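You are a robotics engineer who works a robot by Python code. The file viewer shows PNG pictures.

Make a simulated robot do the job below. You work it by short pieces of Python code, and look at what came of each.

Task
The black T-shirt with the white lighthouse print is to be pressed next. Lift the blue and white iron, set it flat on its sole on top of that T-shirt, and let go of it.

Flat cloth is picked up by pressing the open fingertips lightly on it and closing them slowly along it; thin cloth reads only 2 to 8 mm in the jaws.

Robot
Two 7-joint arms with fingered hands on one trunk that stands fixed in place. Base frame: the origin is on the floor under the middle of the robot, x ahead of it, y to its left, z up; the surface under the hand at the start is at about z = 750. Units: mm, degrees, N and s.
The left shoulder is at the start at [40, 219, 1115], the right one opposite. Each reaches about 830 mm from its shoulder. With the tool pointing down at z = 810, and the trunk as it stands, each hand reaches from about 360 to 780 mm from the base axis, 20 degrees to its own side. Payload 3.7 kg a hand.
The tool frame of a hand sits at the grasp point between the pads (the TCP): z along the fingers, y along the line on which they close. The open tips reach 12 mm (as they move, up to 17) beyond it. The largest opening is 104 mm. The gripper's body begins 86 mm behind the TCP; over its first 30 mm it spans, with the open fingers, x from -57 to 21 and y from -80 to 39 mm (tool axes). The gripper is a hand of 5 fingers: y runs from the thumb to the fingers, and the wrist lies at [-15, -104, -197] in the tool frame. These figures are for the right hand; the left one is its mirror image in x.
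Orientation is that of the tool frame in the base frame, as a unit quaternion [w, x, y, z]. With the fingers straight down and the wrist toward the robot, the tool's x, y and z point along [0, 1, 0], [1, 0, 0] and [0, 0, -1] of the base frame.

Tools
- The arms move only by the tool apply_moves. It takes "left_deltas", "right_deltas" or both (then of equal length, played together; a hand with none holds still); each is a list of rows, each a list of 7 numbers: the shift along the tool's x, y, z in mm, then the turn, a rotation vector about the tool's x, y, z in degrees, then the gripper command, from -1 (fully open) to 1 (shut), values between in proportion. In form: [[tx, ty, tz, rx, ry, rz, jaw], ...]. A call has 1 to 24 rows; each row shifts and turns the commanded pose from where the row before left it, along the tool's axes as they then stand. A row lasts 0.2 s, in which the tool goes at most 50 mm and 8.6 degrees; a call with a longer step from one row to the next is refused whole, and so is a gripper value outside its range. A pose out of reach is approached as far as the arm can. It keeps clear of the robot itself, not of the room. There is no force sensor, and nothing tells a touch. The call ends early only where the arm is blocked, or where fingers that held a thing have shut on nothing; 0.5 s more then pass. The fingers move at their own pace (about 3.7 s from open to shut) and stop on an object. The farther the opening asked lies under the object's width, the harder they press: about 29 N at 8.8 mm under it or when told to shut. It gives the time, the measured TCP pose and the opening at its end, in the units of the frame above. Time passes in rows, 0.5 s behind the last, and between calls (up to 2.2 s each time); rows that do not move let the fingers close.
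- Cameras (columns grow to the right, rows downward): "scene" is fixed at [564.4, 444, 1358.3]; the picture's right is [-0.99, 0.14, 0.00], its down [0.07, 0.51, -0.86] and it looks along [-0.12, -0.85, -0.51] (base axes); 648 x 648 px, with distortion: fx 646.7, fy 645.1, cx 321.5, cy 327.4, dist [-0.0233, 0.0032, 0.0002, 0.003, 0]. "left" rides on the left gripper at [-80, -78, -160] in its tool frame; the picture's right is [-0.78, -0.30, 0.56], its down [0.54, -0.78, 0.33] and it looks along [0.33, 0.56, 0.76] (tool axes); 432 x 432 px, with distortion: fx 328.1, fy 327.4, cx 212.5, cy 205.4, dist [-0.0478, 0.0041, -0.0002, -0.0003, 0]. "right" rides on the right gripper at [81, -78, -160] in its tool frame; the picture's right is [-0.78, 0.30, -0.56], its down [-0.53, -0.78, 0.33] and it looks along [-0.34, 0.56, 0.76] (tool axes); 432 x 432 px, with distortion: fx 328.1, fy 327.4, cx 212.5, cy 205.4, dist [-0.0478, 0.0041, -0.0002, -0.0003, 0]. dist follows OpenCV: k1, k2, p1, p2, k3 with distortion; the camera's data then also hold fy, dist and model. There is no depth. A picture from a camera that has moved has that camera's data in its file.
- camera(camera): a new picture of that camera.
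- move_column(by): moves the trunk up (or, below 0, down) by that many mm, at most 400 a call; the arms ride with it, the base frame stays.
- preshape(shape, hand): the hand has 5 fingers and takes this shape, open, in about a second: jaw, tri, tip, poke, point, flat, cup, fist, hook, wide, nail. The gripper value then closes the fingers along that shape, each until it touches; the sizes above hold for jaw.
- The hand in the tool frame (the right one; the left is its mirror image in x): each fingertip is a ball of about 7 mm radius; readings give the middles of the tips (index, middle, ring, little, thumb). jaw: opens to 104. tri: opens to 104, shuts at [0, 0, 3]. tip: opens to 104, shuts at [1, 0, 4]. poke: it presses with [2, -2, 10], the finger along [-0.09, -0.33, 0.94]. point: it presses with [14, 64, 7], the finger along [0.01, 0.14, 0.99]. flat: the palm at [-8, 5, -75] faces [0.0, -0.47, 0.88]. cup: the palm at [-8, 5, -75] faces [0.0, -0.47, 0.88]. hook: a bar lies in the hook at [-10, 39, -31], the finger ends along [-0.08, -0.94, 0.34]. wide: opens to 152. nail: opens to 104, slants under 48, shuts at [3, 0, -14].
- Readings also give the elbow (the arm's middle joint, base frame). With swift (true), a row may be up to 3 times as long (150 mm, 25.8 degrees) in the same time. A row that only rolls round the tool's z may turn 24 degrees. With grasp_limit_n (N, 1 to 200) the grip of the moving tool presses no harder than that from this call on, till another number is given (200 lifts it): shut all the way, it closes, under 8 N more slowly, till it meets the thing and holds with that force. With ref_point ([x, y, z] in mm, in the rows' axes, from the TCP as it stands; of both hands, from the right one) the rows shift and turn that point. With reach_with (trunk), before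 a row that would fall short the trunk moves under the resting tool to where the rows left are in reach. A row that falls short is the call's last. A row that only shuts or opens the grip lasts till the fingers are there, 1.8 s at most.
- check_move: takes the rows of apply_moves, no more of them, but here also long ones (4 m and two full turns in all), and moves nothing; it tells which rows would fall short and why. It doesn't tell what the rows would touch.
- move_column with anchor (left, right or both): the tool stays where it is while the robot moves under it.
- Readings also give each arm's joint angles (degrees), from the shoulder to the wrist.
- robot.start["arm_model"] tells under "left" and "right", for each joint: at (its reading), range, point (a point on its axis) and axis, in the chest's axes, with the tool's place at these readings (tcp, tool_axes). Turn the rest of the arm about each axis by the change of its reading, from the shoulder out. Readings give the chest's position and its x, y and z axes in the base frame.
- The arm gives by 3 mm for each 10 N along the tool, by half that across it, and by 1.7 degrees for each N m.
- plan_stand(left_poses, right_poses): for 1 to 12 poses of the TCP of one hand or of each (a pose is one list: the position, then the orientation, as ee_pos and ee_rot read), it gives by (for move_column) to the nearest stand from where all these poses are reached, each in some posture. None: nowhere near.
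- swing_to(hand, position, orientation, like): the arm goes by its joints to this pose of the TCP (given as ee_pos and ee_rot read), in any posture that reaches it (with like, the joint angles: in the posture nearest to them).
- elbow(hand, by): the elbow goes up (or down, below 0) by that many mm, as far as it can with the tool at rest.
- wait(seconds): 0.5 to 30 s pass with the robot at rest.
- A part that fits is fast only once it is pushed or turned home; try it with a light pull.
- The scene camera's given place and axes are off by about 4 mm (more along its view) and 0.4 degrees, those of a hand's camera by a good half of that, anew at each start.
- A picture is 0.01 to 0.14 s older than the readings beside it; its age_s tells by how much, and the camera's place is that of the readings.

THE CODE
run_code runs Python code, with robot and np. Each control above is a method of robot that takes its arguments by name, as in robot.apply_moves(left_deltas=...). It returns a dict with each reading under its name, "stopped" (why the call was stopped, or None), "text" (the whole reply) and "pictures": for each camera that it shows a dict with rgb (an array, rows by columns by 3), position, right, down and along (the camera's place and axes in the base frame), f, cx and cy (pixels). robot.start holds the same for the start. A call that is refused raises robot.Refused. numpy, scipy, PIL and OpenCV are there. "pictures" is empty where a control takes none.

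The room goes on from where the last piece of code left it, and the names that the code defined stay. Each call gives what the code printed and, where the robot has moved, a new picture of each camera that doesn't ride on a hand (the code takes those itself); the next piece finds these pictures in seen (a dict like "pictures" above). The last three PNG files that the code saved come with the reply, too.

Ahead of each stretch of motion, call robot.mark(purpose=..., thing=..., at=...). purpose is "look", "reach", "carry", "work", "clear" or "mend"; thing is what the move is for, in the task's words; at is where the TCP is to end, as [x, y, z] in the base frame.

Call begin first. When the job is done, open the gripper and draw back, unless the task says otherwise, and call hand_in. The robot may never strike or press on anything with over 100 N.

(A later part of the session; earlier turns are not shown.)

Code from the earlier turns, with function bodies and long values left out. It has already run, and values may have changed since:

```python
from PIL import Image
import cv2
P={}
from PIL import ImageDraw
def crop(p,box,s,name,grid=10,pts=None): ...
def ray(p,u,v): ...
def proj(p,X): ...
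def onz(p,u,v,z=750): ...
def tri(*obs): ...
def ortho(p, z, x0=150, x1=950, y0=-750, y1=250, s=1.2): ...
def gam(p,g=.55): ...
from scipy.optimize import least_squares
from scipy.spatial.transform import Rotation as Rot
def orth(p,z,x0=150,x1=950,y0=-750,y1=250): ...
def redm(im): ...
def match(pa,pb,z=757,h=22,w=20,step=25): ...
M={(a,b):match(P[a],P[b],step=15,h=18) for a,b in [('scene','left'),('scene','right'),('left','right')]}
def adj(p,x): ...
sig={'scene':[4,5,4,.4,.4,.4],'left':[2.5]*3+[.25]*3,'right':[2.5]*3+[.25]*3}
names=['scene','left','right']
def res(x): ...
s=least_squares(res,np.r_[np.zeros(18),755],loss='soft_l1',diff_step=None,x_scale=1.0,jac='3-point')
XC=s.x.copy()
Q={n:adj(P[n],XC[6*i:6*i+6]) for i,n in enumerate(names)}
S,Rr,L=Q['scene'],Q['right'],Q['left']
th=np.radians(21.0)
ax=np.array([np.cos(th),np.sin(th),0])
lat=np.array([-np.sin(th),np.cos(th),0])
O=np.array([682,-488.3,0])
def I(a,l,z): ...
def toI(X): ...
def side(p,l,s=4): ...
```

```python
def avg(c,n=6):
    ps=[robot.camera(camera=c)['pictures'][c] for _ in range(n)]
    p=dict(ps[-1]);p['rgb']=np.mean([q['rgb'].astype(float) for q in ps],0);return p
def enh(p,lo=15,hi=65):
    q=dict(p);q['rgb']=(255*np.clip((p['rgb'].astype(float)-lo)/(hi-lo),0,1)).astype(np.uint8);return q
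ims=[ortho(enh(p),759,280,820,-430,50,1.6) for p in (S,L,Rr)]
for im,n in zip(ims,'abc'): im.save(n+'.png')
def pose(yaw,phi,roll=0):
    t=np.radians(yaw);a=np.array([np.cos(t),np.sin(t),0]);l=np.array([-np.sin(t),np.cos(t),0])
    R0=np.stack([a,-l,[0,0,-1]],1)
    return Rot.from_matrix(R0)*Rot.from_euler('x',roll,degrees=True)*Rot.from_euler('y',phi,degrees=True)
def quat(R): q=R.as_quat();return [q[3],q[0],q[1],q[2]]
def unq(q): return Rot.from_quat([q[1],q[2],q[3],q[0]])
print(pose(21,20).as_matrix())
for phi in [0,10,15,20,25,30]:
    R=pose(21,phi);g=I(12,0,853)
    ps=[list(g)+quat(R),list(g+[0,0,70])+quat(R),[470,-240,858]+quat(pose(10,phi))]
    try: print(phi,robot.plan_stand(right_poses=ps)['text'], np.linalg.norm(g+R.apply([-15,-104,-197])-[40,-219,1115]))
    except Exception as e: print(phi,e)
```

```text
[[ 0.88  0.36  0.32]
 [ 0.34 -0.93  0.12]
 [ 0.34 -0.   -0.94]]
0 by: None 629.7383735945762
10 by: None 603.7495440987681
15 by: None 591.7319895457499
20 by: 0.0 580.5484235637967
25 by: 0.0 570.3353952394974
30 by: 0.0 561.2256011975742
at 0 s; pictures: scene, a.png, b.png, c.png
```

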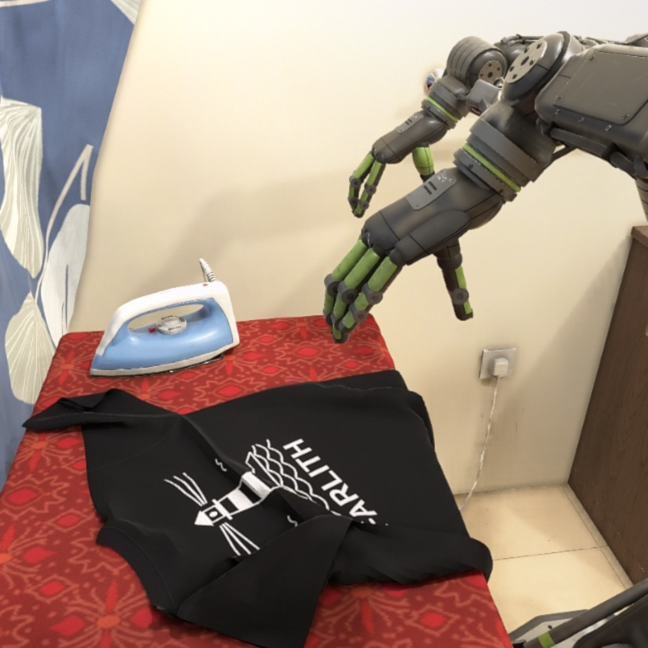

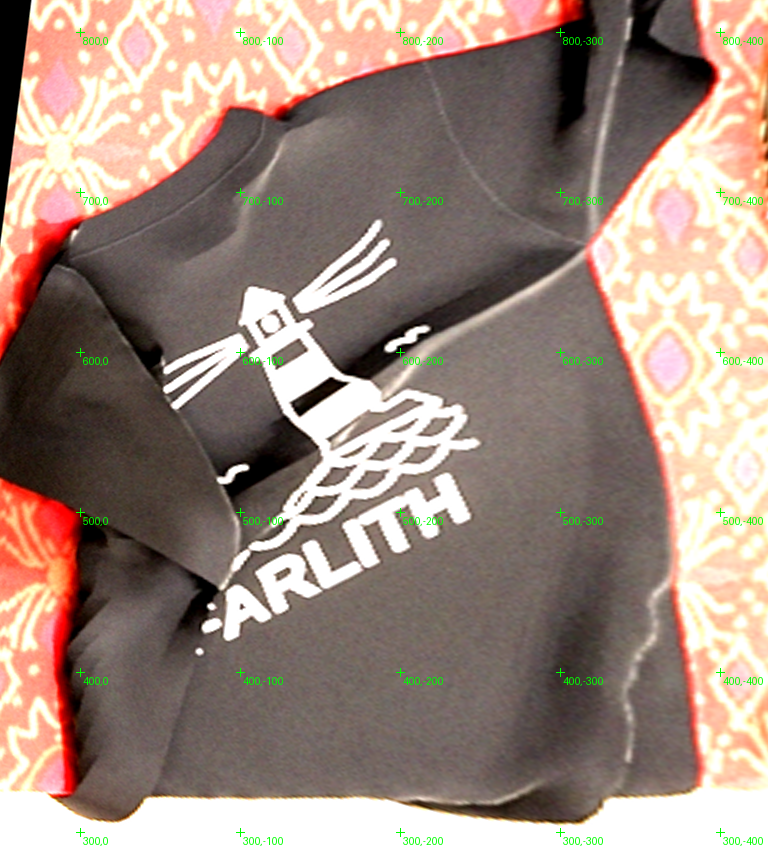

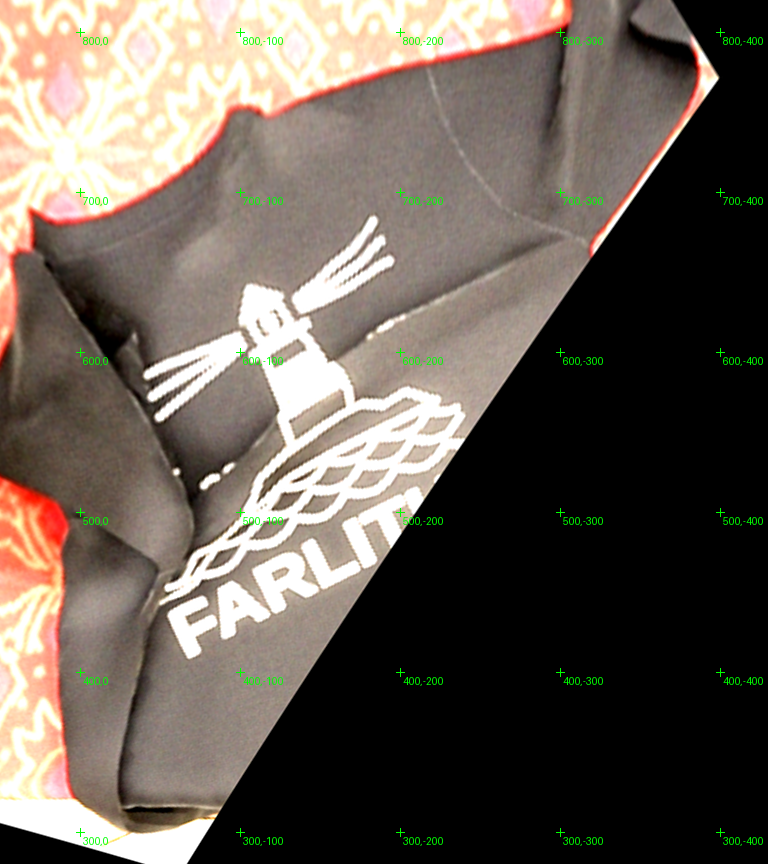

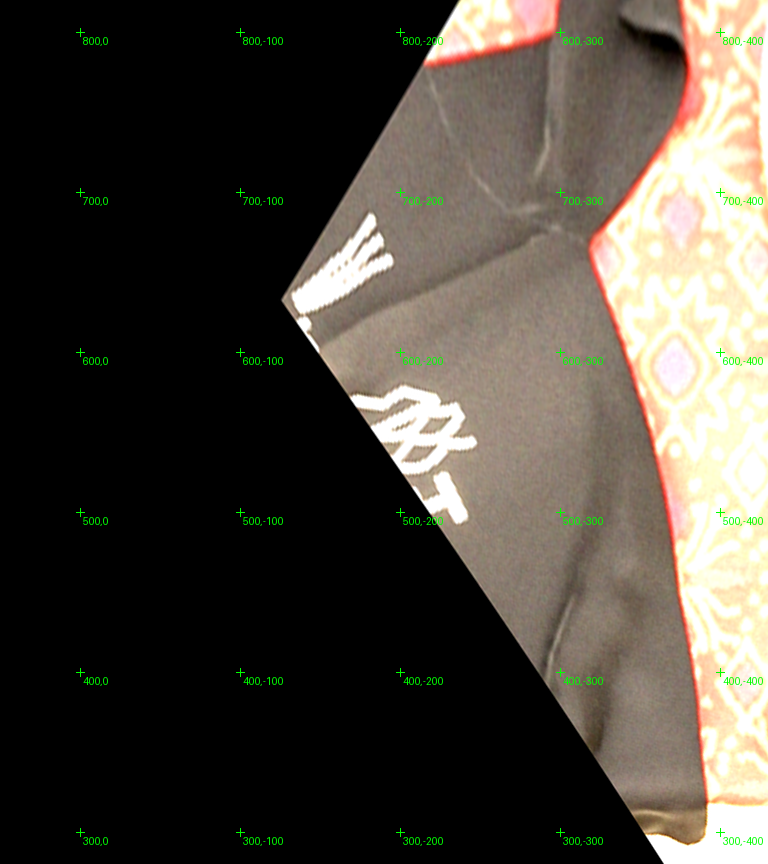

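```python
crop(P['scene'],(430,330,600,560),5,'a.png')
crop(P['right'],(20,200,300,432),4,'b.png',grid=20)
print('wall foot',onz(S,480,492,0),onz(S,565,484,0),onz(Rr,135,345,0),onz(Rr,105,428,0))
def ony(p,u,v,y):
    o,d=ray(p,u,v); return o+d*(y-o[1])/d[1]
yw=onz(S,480,492,0)[1]
print('plug',ony(S,499,377,yw+25))
for a in [(102,324),(86,358),(74,390),(66,430)]:
    best=min([(tri((Rr,*a),(S,u,v))[1][0],u,v) for u,v in zip(np.interp(np.arange(378,510),[378,420,460,490,510],[499,491,482,473,461]),np.arange(378,510))])
    print(a,best,tri((Rr,*a),(S,*best[1:]))[0])
def rows_from(p0,R0,poses,jaws):
    rows=[];p=np.array(p0,float);R=R0
    for (q,Rq),j in zip(poses,jaws):
        rows.append(list(R.inv().apply(q-p))+list(np.degrees((R.inv()*Rq).as_rotvec()))+[float(j)]);p=np.array(q,float);R=Rq
    return [[float(x) for x in r] for r in rows]
p0=np.array(robot.start['right_ee_pos']);R0=unq(robot.start['right_ee_rot'])
PHI=22
Rg=pose(21,PHI);g=I(12,0,852);pre=g-Rg.apply([0,0,85])
Rp=pose(115,PHI);pl=np.array([465,-202,856.])
ps=[(pre,Rg),(g,Rg),(g+[-5,3,70],Rg),(pl+[0,0,65],Rp),(pl,Rp),(pl-Rp.apply([0,0,100]),Rp)]
print(robot.check_move(right_deltas=rows_from(p0,R0,ps,[-1]*6))['text'])
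```

```text
wall foot [ -68.53 -813.12    0.  ] [-323.4  -808.84    0.  ] [ 414.82 -796.76    0.  ] [ 159.03 -811.8     0.  ]
plug [ -52.66 -788.12  423.07]
(102, 324) (91.7, np.float64(499.0), np.int64(378)) [ 235.7 -404.   777. ]
(86, 358) (76.9, np.float64(499.0), np.int64(378)) [ 210.5 -427.7  740.3]
(74, 390) (63.4, np.float64(499.0), np.int64(378)) [ 185.2 -451.2  708.1]
(66, 430) (39.7, np.float64(461.6), np.int64(509)) [ 104.2 -636.9  158.5]
every row is in reach
right fingertips at the last pose, as now bent (base frame): [[531.0, -203.0, 948.0], [539.0, -217.0, 941.0], [546.0, -233.0, 938.0], [553.0, -252.0, 950.0], [428.0, -258.0, 947.0]]
at 0 s; pictures: scene, a.png, b.png
```

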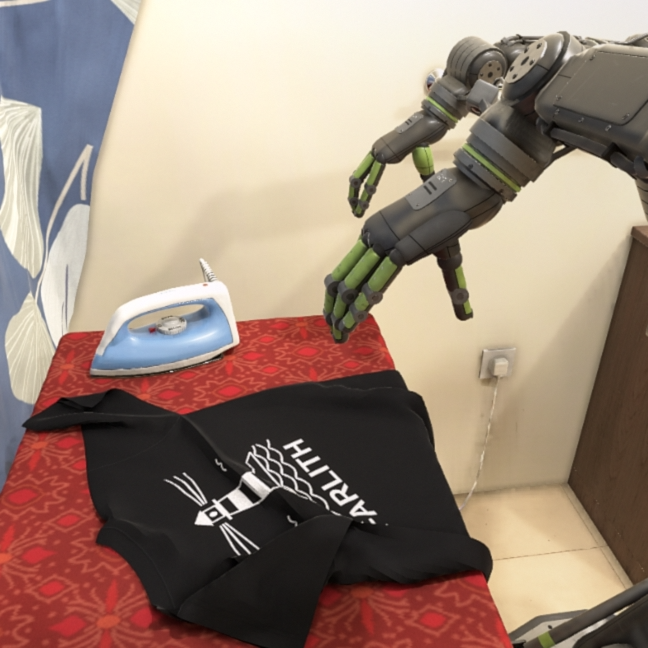

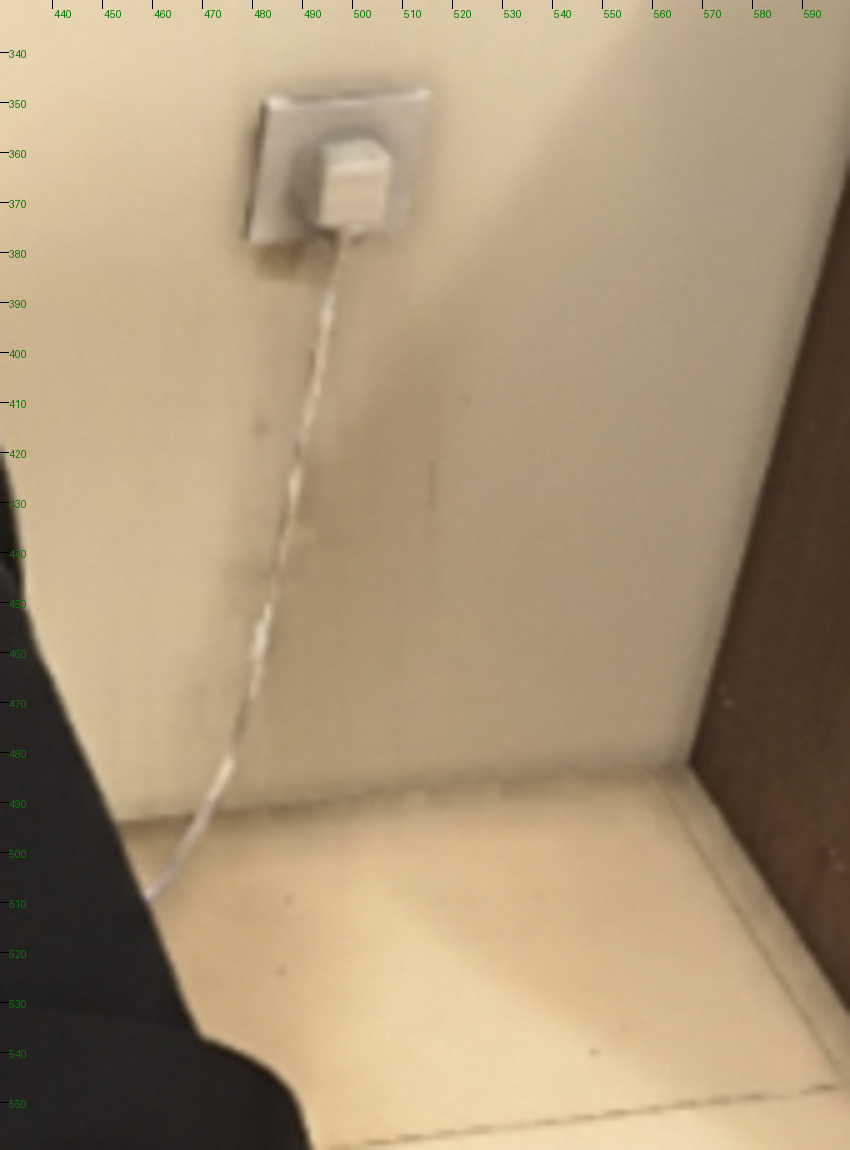

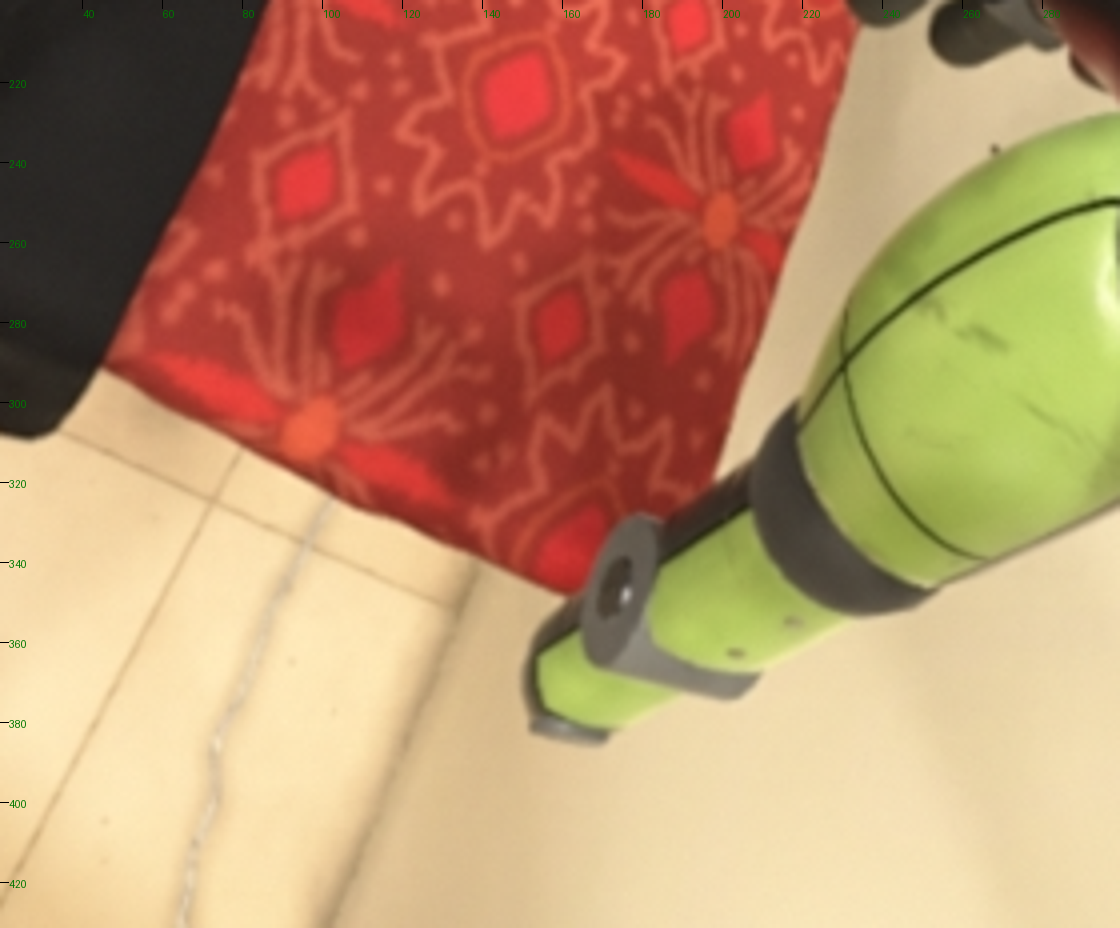

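```python
from scipy.spatial.transform import Slerp
def ease(n):
    v=np.sin(np.pi*(np.arange(n)+.5)/n)**.7;return np.cumsum(v)/v.sum()
def line(pa,Ra,pb,Rb,n):
    sl=Slerp([0,1],Rot.concatenate([Ra,Rb]));return [(pa+(pb-pa)*t,sl(min(t,1))) for t in ease(n)]
def mx(rows): r=np.array(rows);return np.linalg.norm(r[:,:3],axis=1).max(),np.linalg.norm(r[:,3:6],axis=1).max()
n=13
ps=line(p0,R0,pre,Rg,n)
ps=[(p+[0,0,22*np.sin(np.pi*t**1.6)],R) for (p,R),t in zip(ps,ease(n))]
rows=rows_from(p0,R0,ps,-1+.6*ease(n));print(mx(rows))
chk=robot.check_move(right_deltas=rows)['text'];print(chk)
if chk.startswith('every row'):
    robot.mark(purpose='reach',thing='blue and white iron',at=[float(x) for x in g])
    r=robot.apply_moves(right_deltas=rows);print(r['text']);cp,cR=pre,Rg
    R1=robot.camera(camera='right')['pictures']['right']
    Image.fromarray(R1['rgb']).resize((1296,1296),Image.LANCZOS).save('a.png')
    print(pre,quat(Rg))
```

```text
(np.float64(37.442799044424326), np.float64(7.828690627022942))
every row is in reach
right fingertips at the last pose, as now bent (base frame): [[691.0, -545.0, 930.0], [677.0, -552.0, 923.0], [661.0, -558.0, 921.0], [641.0, -564.0, 933.0], [644.0, -438.0, 929.0]]
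time_s: 3.8
left_ee_pos: [424.7, -40.7, 1063.3]
left_ee_rot: [0.001, 0.706, 0.708, -0.001]
left_opening: 103.6
left_shape: jaw
left_fingertips: [[-5.7, 58.6, 3.3], [11.5, 59.7, 4.0], [27.6, 60.3, -0.1], [43.7, 57.0, -18.8], [0.3, -59.0, 2.0]]
left_joint angles: [121.2, 12.6, -93.3, 106.4, -96.8, 87.2, -85.7]
left_elbow: [309.4, 268.9, 1274.4]
right_ee_pos: [665.6, -494.5, 932.4]
right_ee_rot: [-0.035, 0.965, 0.178, 0.188]
right_opening: 72.9
right_shape: jaw
right_fingertips: [[6.6, 43.9, 3.7], [-11.7, 44.2, 4.0], [-26.8, 45.0, 0.2], [-43.1, 44.7, -13.6], [0.1, -44.2, 3.1]]
right_joint angles: [67.4, 45.4, -44.0, 61.5, 30.3, -77.3, 80.6]
right_elbow: [259.6, -433.3, 1038.9]
right joints allow a turn about the tool's z of: [40.0, -100.0]
trunk travel left (down, up): [-352.0, 120.0]
chest position: [2.4, -2.1, 1113.7]
chest axes: [[1.0, 0.0, -0.0023], [0.0, 1.0, 0.0018], [0.0023, -0.0018, 1.0]]
[ 663.48 -495.41  930.81] [np.float64(-0.03477217754107338), np.float64(0.965189745523098), np.float64(0.17888734561296168), np.float64(0.18761388111133562)]
at 4 s; pictures: scene, a.png
```

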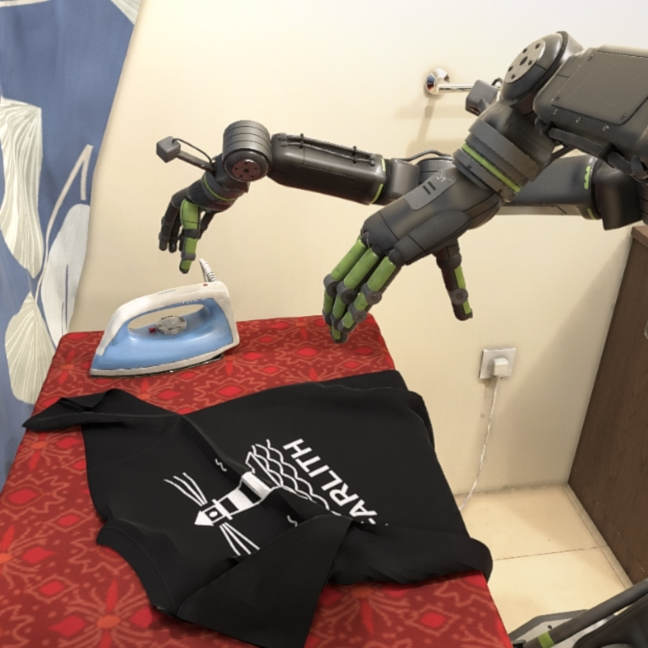

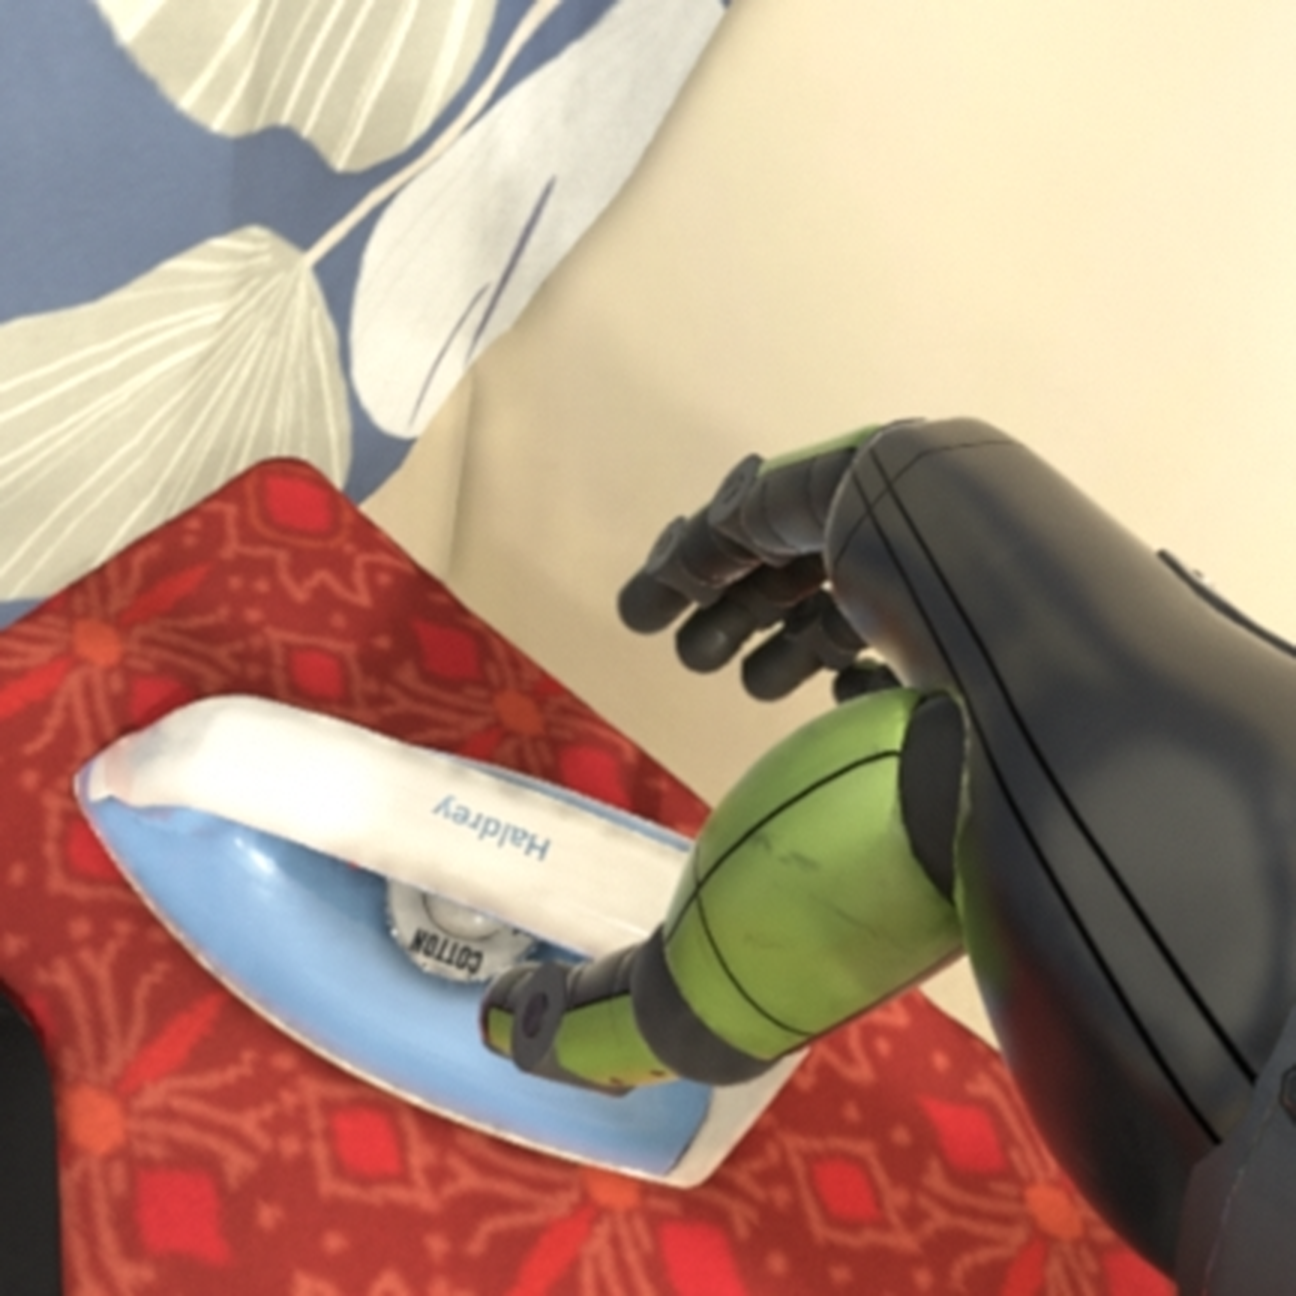

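```python
def adjhand(p,r):
    Rn=unq(r['right_ee_rot']);T=Rn*R0.inv()
    return adj(p,np.r_[T.apply(XC[12:15]),T.apply(XC[15:18])])
R1a=adjhand(R1,r)
S1=adj(seen['scene'],XC[:6])
m=match(Rr,R1a,z=756,h=14,w=10,step=15)
for k in m[::3]: print(k[2],k[3])
def top(p,z,s=4):
    a0,a1,l0,l1=-140,160,-90,90
    H=(l1-l0)*s;W=(a1-a0)*s
    rr,cc=np.mgrid[:H,:W]
    X=O+(a1-cc/s)[...,None]*ax+(l0+rr/s)[...,None]*lat+np.array([0,0,z])
    uv=proj(p,X.reshape(-1,3)).reshape(H,W,2).astype(np.float32)
    im=Image.fromarray(cv2.remap(p['rgb'],uv[...,0],uv[...,1],cv2.INTER_CUBIC));d=ImageDraw.Draw(im)
    for a in range(a0,a1,20):
        for l in range(-80,l1,20):
            c=(a1-a)*s;r=(l-l0)*s
            d.line([c-3,r,c+3,r],fill=(0,155,0));d.line([c,r-3,c,r+3],fill=(0,155,0))
            if l==-80:d.text((c+3,r+3),f'{a}',fill=(0,0,0))
            if a==140:d.text((c+3,r-12),f'{l}',fill=(0,255,0))
    return im
top(R1a,863).save('a.png')
print('blue corner',tri((S,232.3,342),(Rr,191.3,157),(R1a,221.8,391)))
print('y of logo',tri((S,161,292.8),(Rr,250.2,89),(R1a,148,268)))
crop(S1,(75,180,275,395),5,'b.png',pts=proj(S1,np.array(r['right_ee_pos'])+unq(r['right_ee_rot']).apply(r['right_fingertips'])))
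```

```text
code4:8: RuntimeWarning: overflow encountered in cast
  uv=proj(p,X).reshape(H,W,2).astype(np.float32)
[776, -404, 756] [ 3.1 -5.8  0. ]
[731, -404, 756] [ 3.1 -5.5  0. ]
[701, -374, 756] [ 3.6 -5.8  0. ]
[686, -374, 756] [ 4.3 -6.2  0. ]
[671, -389, 756] [ 3.7 -5.6  0. ]
[656, -404, 756] [ 3.5 -5.7  0. ]
[611, -434, 756] [ 3.2 -6.8  0. ]
[536, -494, 756] [ 3.7 -5.8  0. ]
[536, -539, 756] [ 3.2 -5.7  0. ]
[521, -524, 756] [ 3.5 -5.8  0. ]
[521, -569, 756] [ 3.3 -6.   0. ]
[506, -554, 756] [ 3.1 -6.   0. ]
[491, -554, 756] [ 3.2 -5.7  0. ]
[476, -554, 756] [ 3.5 -6.   0. ]
blue corner (array([ 586.8, -476.2,  779.6]), [1.6, 3.3, 3.6])
y of logo (array([ 695.4, -488.1,  873.7]), [3.8, 2.8, 4.7])
at 4 s; pictures: a.png, b.png
```

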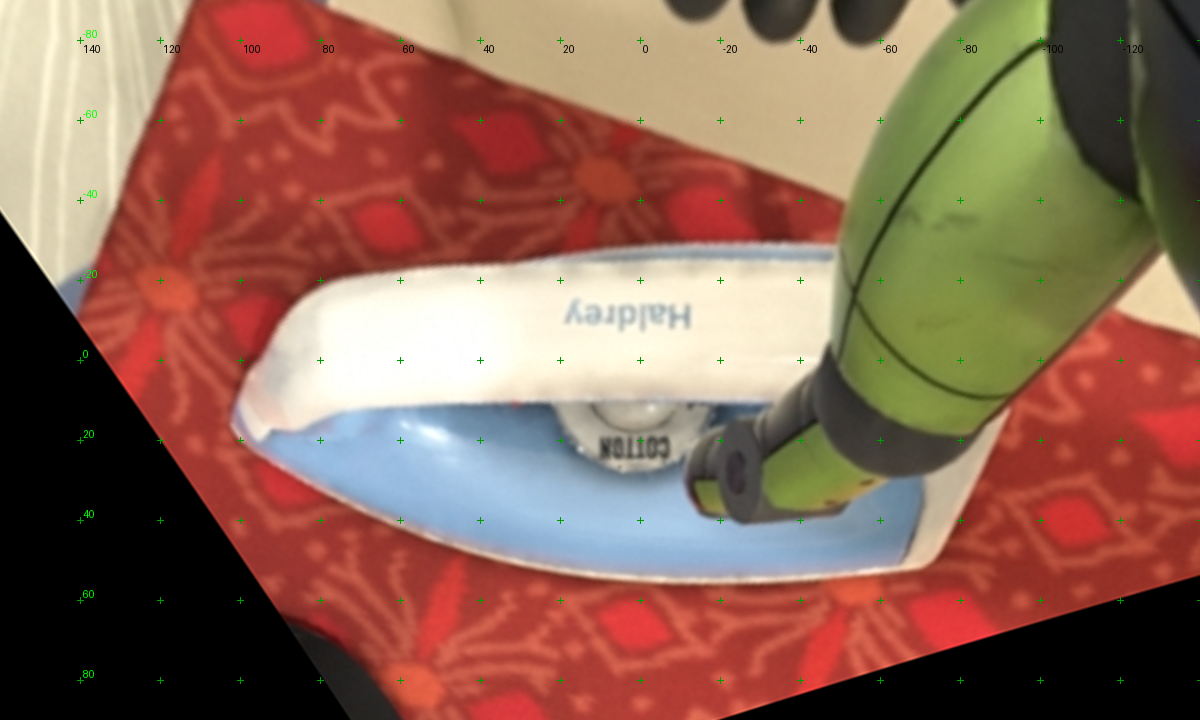

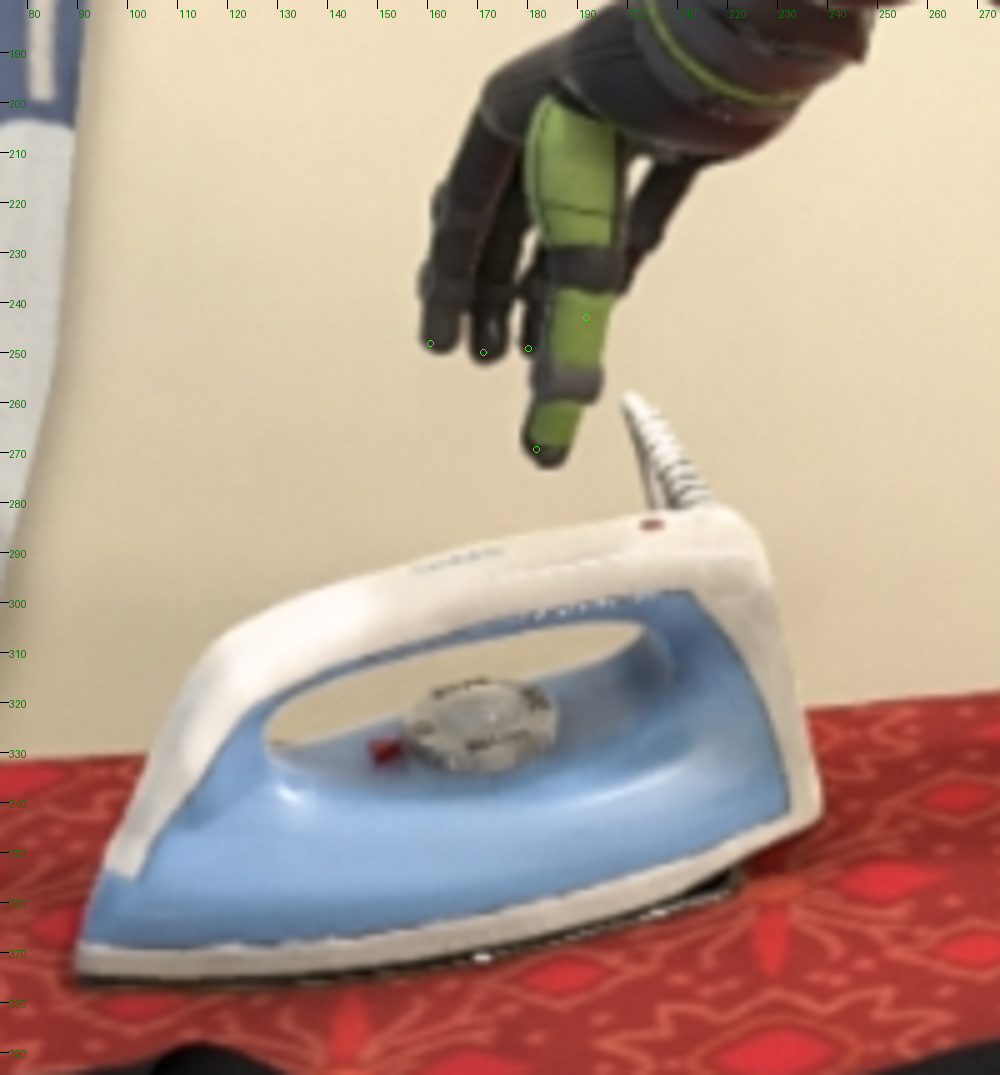

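```python
import warnings;warnings.filterwarnings('ignore')
r1=r
P['r1']=R1
M[('right','r1')]=match(P['right'],R1,z=756,h=14,w=12,step=15)
M[('scene','r1')]=match(P['scene'],R1,z=756,h=16,w=16,step=15)
print({k:len(v) for k,v in M.items()})
T1=unq(r1['right_ee_rot'])*R0.inv()
tips=np.array(r1['right_ee_pos'])+unq(r1['right_ee_rot']).apply(r1['right_fingertips'])
print('tips in hand cam',proj(R1,tips))
def cams(x):
    Q={n:adj(P[n],x[6*i:6*i+6]) for i,n in enumerate(names)}
    Q['right']=adj(Q['right'],x[19:25])
    Q['r1']=adj(adj(R1,np.r_[T1.apply(x[12:15]),T1.apply(x[15:18])]),x[25:31]);return Q
def res2(x,usetips):
    Q=cams(x);r=[]
    for (a,b),v in M.items():
        for m in v[::3]:
            r+=list((proj(Q[b],onz(Q[a],*m[0],x[18]))[0]-m[1])/.4)
    for i,n in enumerate(names): r+=list(x[6*i:6*i+6]/np.array(sig[n]))
    r+=list(x[19:31]/np.array(([.8]*3+[.12]*3)*2))
    r.append((x[18]-750)/6)
    if usetips:
        r+=list(((proj(Q['scene'],tips[[0,1,4]])-[[162.5,245.7],[172.3,248],[183.7,268.3]])/[1.,2.5]).ravel())
        r+=list(((proj(Q['r1'],tips[[0,1,2]])-[[214.7,201.3],[234,214.7],[256,224.7]])/2.5).ravel())
    return np.array(r)
for ut in (0,1):
    s2=least_squares(res2,np.r_[XC,np.zeros(12)],loss='soft_l1',jac='3-point',args=(ut,))
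    print(s2.x,np.std(s2.fun));Q=cams(s2.x)
    for n,a,b in [('lamp',(204.7,284.3),(251.6,129.1)),('red ptr',(151.3,329.5),(227.1,98.6)),('dial',(171,322),(228.5,112.5)),('dots',(161,292.8),(250.2,89))]:
        X,e=tri((Q['scene'],*a),(Q['right'],*b));print(n,toI(X),e)
    zc=s2.x[18]+107
    for a in (50,10,-30):
        e=[toI(onz(Q['r1'],*proj(R1a,I(a,l,863))[0],zc)) for l in (-24.5,10.7)]
        print(e, (e[0]+e[1])/2)
```

```text
{('scene', 'left'): 118, ('scene', 'right'): 175, ('left', 'right'): 0, ('right', 'r1'): 41, ('scene', 'r1'): 43}
tips in hand cam [[212.95 205.26]
 [233.65 219.47]
 [253.8  228.31]
 [284.74 235.32]
 [173.24 342.65]]
[  0.72   6.81   0.27   0.22  -0.04  -0.11  -0.25  -1.08  -1.81   0.24   0.19  -0.31  -1.93  -2.43   1.1   -0.14   0.19   0.04 751.58   0.08  -0.23
   0.01  -0.07   0.01   0.01  -0.08   0.23   0.1    0.03  -0.02   0.01] 0.461519324797753
lamp [-64.64  -5.71 868.  ] [0.3, 0.3]
red ptr [ 34.24  -3.72 811.  ] [0.2, 0.2]
dial [  0.41  -2.84 815.7 ] [0.2, 0.2]
dots [  9.57  -4.1  872.1 ] [0.2, 0.2]
[array([ 48.93, -23.17, 858.58]), array([ 48.98,  12.48, 858.58])] [ 48.96  -5.35 858.58]
[array([  8.4 , -23.09, 858.58]), array([  8.43,  12.54, 858.58])] [  8.42  -5.28 858.58]
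[array([-32.11, -23.02, 858.58]), array([-32.08,  12.61, 858.58])] [-32.1   -5.21 858.58]
[  1.32  10.54   0.41   0.23  -0.05  -0.05   0.19   0.14  -2.26   0.27   0.18  -0.26  -1.79  -1.28  -0.2   -0.14   0.17   0.08 749.33   0.18  -0.42
   0.14  -0.11  -0.01   0.02   0.17   0.48  -0.05   0.06  -0.04   0.02] 0.4677857791573033
lamp [-62.69  -5.93 866.2 ] [0.3, 0.3]
red ptr [ 36.51  -3.95 809.  ] [0.2, 0.2]
dial [  2.55  -3.12 813.7 ] [0.2, 0.2]
dots [ 11.71  -4.39 870.3 ] [0.2, 0.2]
[array([ 51.3 , -23.7 , 856.33]), array([ 51.32,  12.14, 856.33])] [ 51.31  -5.78 856.33]
[array([ 10.54, -23.64, 856.33]), array([ 10.56,  12.18, 856.33])] [ 10.55  -5.73 856.33]
[array([-30.18, -23.58, 856.33]), array([-30.17,  12.23, 856.33])] [-30.18  -5.68 856.33]
at 4 s; pictures: none, as the robot has not moved
```

```python
X2=s2.x.copy();Q=cams(X2)
O=I(2,-5,0)
g=I(12,0,849)
pm=np.array(r['right_ee_pos'])
n=6
rows=rows_from(pm,Rg,line(pm,Rg,g,Rg,n),[-.4,-.4,-.4,-.35,-.25,-.15])
rows+=[[0,0,0,0,0,0,1.]]
chk=robot.check_move(right_deltas=rows)['text'];print(chk)
if chk.startswith('every row'):
    robot.mark(purpose='reach',thing='blue and white iron',at=[float(x) for x in g])
    r=robot.apply_moves(right_deltas=rows);print(r['text']);print(g)
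    R2=robot.camera(camera='right')['pictures']['right'];r2=r
    Image.fromarray(R2['rgb']).resize((1296,1296),Image.LANCZOS).save('a.png')
    S2=robot.camera(camera='scene')['pictures']['scene']
    crop(S2,(75,180,275,395),5,'b.png')
```

```text
every row is in reach
right fingertips at the last pose, as now bent (base frame): [[718.0, -526.0, 846.0], [703.0, -531.0, 840.0], [688.0, -538.0, 837.0], [670.0, -545.0, 843.0], [681.0, -446.0, 845.0]]
time_s: 8.8
left_ee_pos: [425.0, -42.1, 1063.6]
left_ee_rot: [0.0, 0.706, 0.708, -0.001]
left_opening: 103.6
left_shape: jaw
left_fingertips: [[-5.7, 58.6, 3.3], [11.5, 59.7, 4.0], [27.6, 60.3, -0.1], [43.7, 57.0, -18.8], [0.3, -59.0, 2.0]]
left_joint angles: [121.3, 12.7, -93.2, 106.7, -96.7, 87.3, -85.6]
left_elbow: [309.4, 268.9, 1274.4]
right_ee_pos: [697.4, -488.3, 849.1]
right_ee_rot: [-0.037, 0.965, 0.179, 0.188]
right_opening: 12.6
right_shape: jaw
right_fingertips: [[6.3, 16.1, 2.1], [-11.1, 3.8, 1.7], [-26.8, 5.1, -1.1], [-42.0, 12.4, -13.0], [2.0, -11.4, 1.3]]
right_joint angles: [64.5, 37.3, -44.9, 46.2, 26.0, -64.2, 81.3]
right_elbow: [280.6, -401.1, 1014.6]
right joints allow a turn about the tool's z of: [20.0, -50.0]
trunk travel left (down, up): [-352.0, 120.0]
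chest position: [4.7, -2.5, 1114.8]
chest axes: [[1.0, 0.0, -0.0035], [0.0, 1.0, 0.0025], [0.0035, -0.0025, 1.0]]
[ 696.86 -487.95  849.  ]
at 9 s; pictures: scene, a.png, b.png
```

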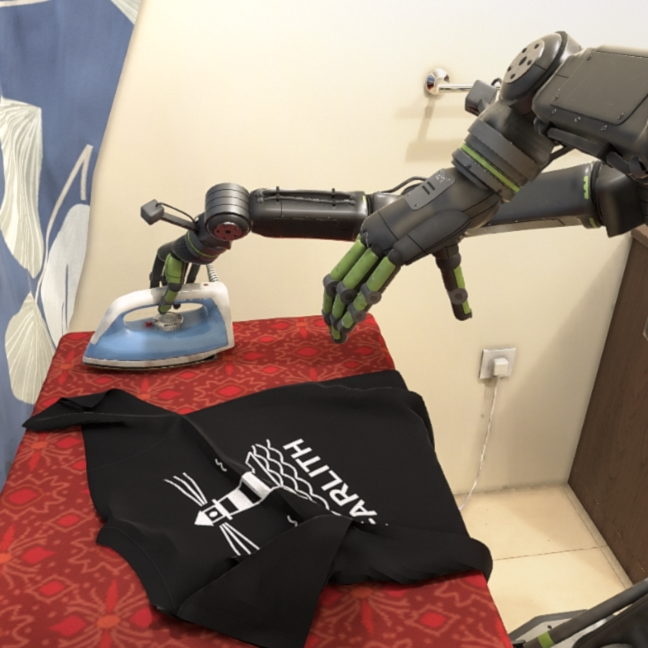

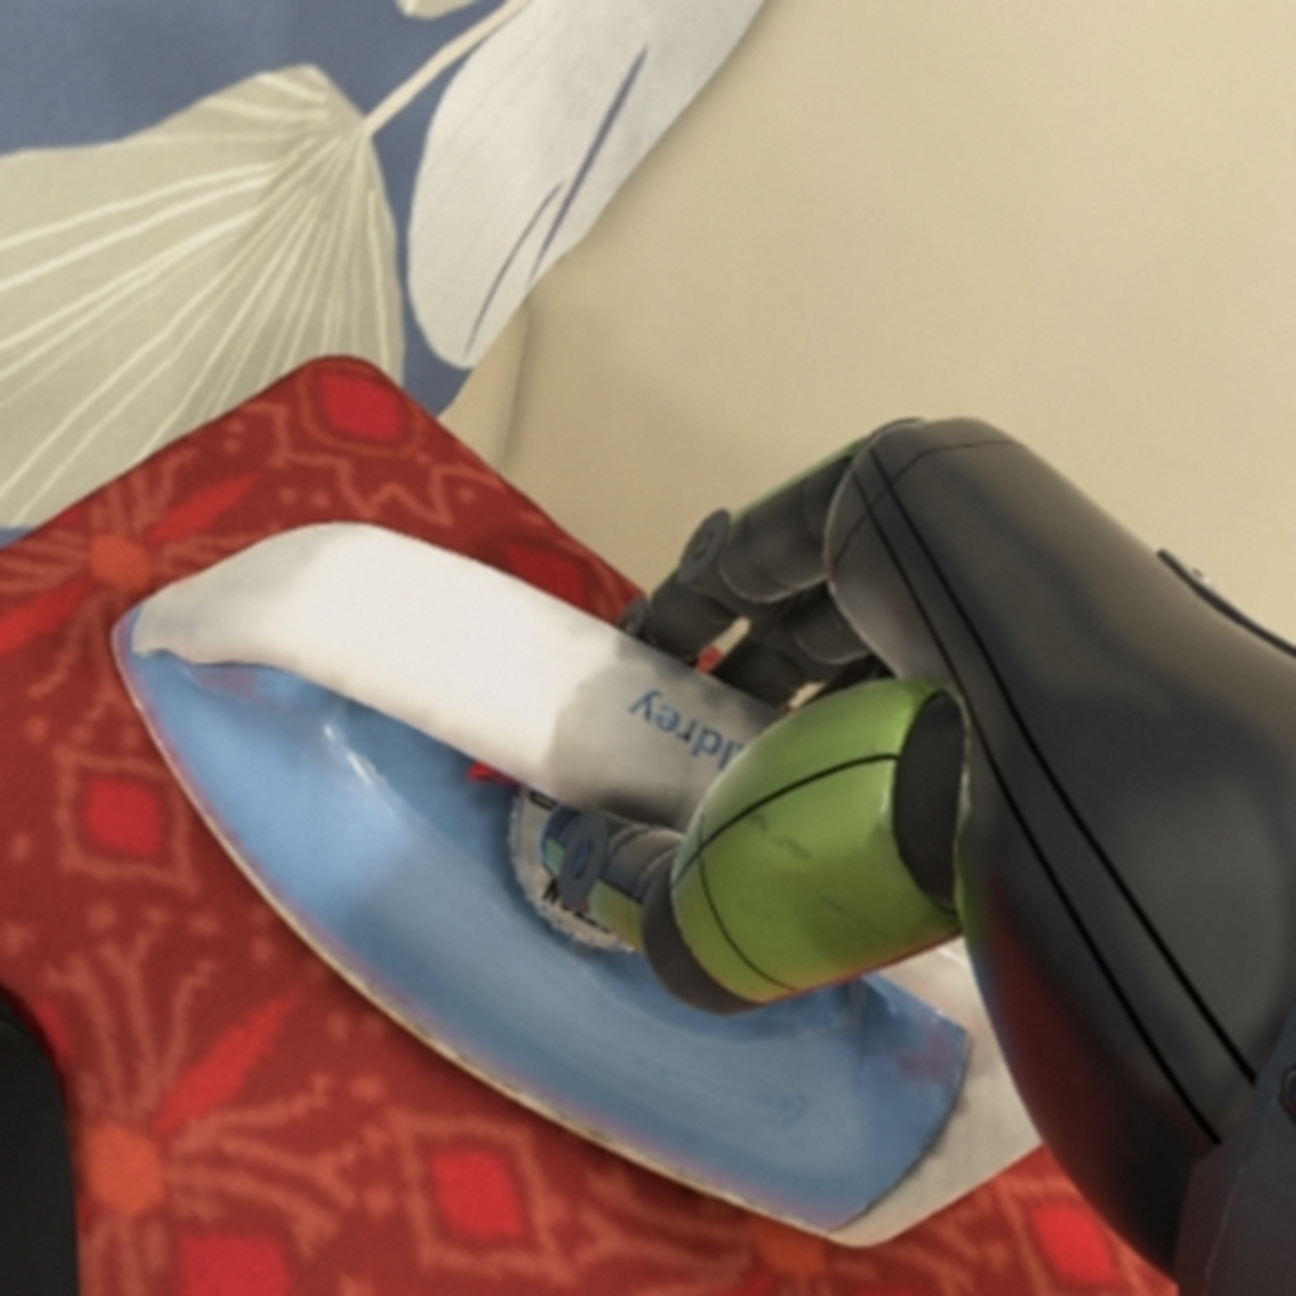

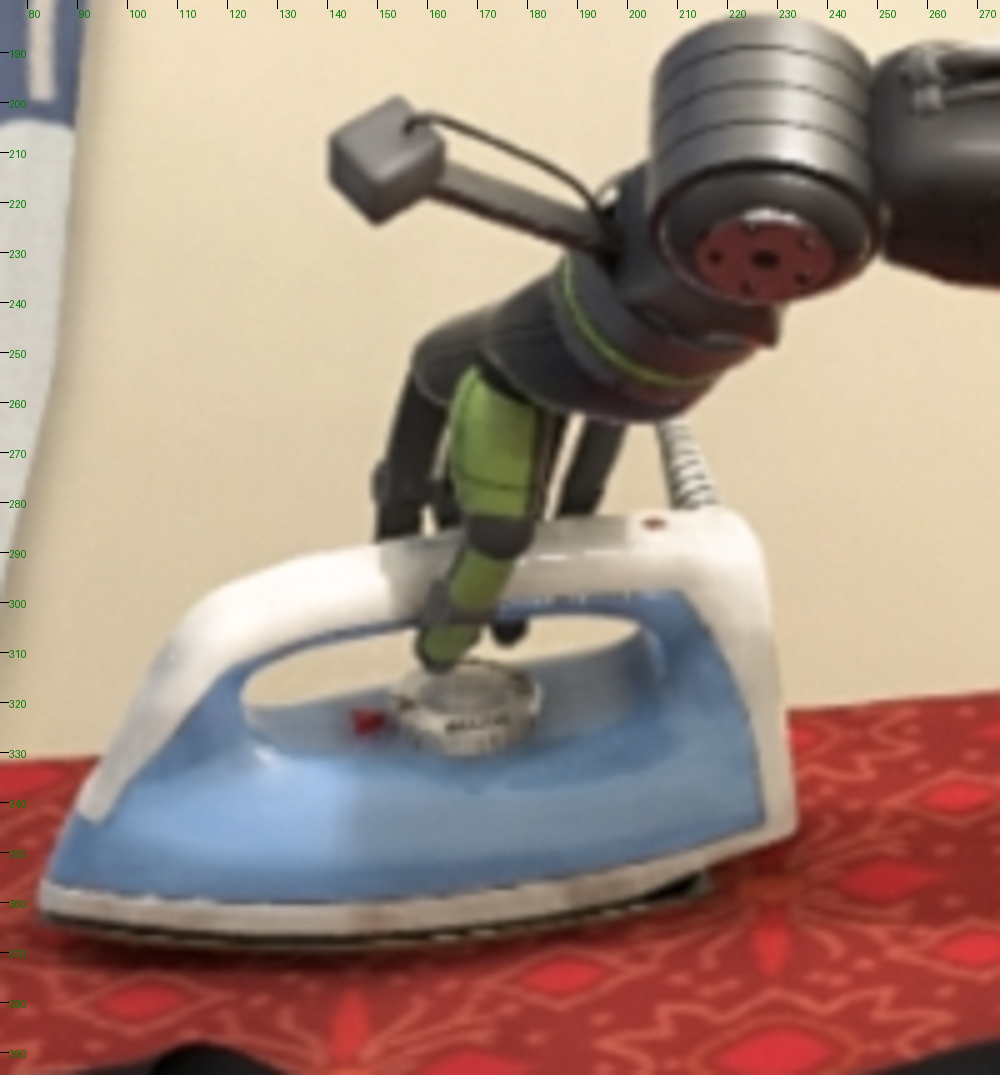

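```python
up=g+np.array([-18,6,70.])
rows=rows_from(g,Rg,line(g,Rg,up,Rg,6),[1]*6)
robot.mark(purpose='carry',thing='blue and white iron',at=[465.,-202.,850.])
r=robot.apply_moves(right_deltas=rows);print(r['text']);print(up)
R3=robot.camera(camera='right')['pictures']['right'];r3=r
Image.fromarray(R3['rgb']).resize((1296,1296),Image.LANCZOS).save('a.png')
S3=robot.camera(camera='scene')['pictures']['scene']
crop(S3,(70,215,270,375),6,'b.png')
```

```text
time_s: 11.0
left_ee_pos: [425.0, -42.2, 1063.5]
left_ee_rot: [0.0, 0.706, 0.708, -0.001]
left_opening: 103.6
left_shape: jaw
left_fingertips: [[-5.7, 58.6, 3.3], [11.5, 59.7, 4.0], [27.6, 60.3, -0.1], [43.7, 57.0, -18.8], [0.3, -59.0, 2.0]]
left_joint angles: [121.3, 12.7, -93.2, 106.6, -96.7, 87.3, -85.7]
left_elbow: [309.4, 268.9, 1274.4]
right_ee_pos: [677.3, -480.7, 917.5]
right_ee_rot: [-0.037, 0.965, 0.179, 0.189]
right_opening: 11.7
right_shape: jaw
right_fingertips: [[6.3, 16.1, 2.1], [-12.4, 3.6, 3.0], [-26.8, 5.1, -1.1], [-41.5, 14.0, -12.7], [0.4, -12.5, 2.0]]
right_joint angles: [67.3, 43.1, -45.2, 59.5, 29.2, -75.8, 82.3]
right_elbow: [268.6, -425.4, 1034.6]
right joints allow a turn about the tool's z of: [30.0, -100.0]
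trunk travel left (down, up): [-352.0, 120.0]
chest position: [4.6, -2.6, 1114.3]
chest axes: [[1.0, 0.0, -0.0035], [0.0, 1.0, 0.0026], [0.0035, -0.0026, 1.0]]
[ 678.86 -481.95  919.  ]
at 11 s; pictures: scene, a.png, b.png
```

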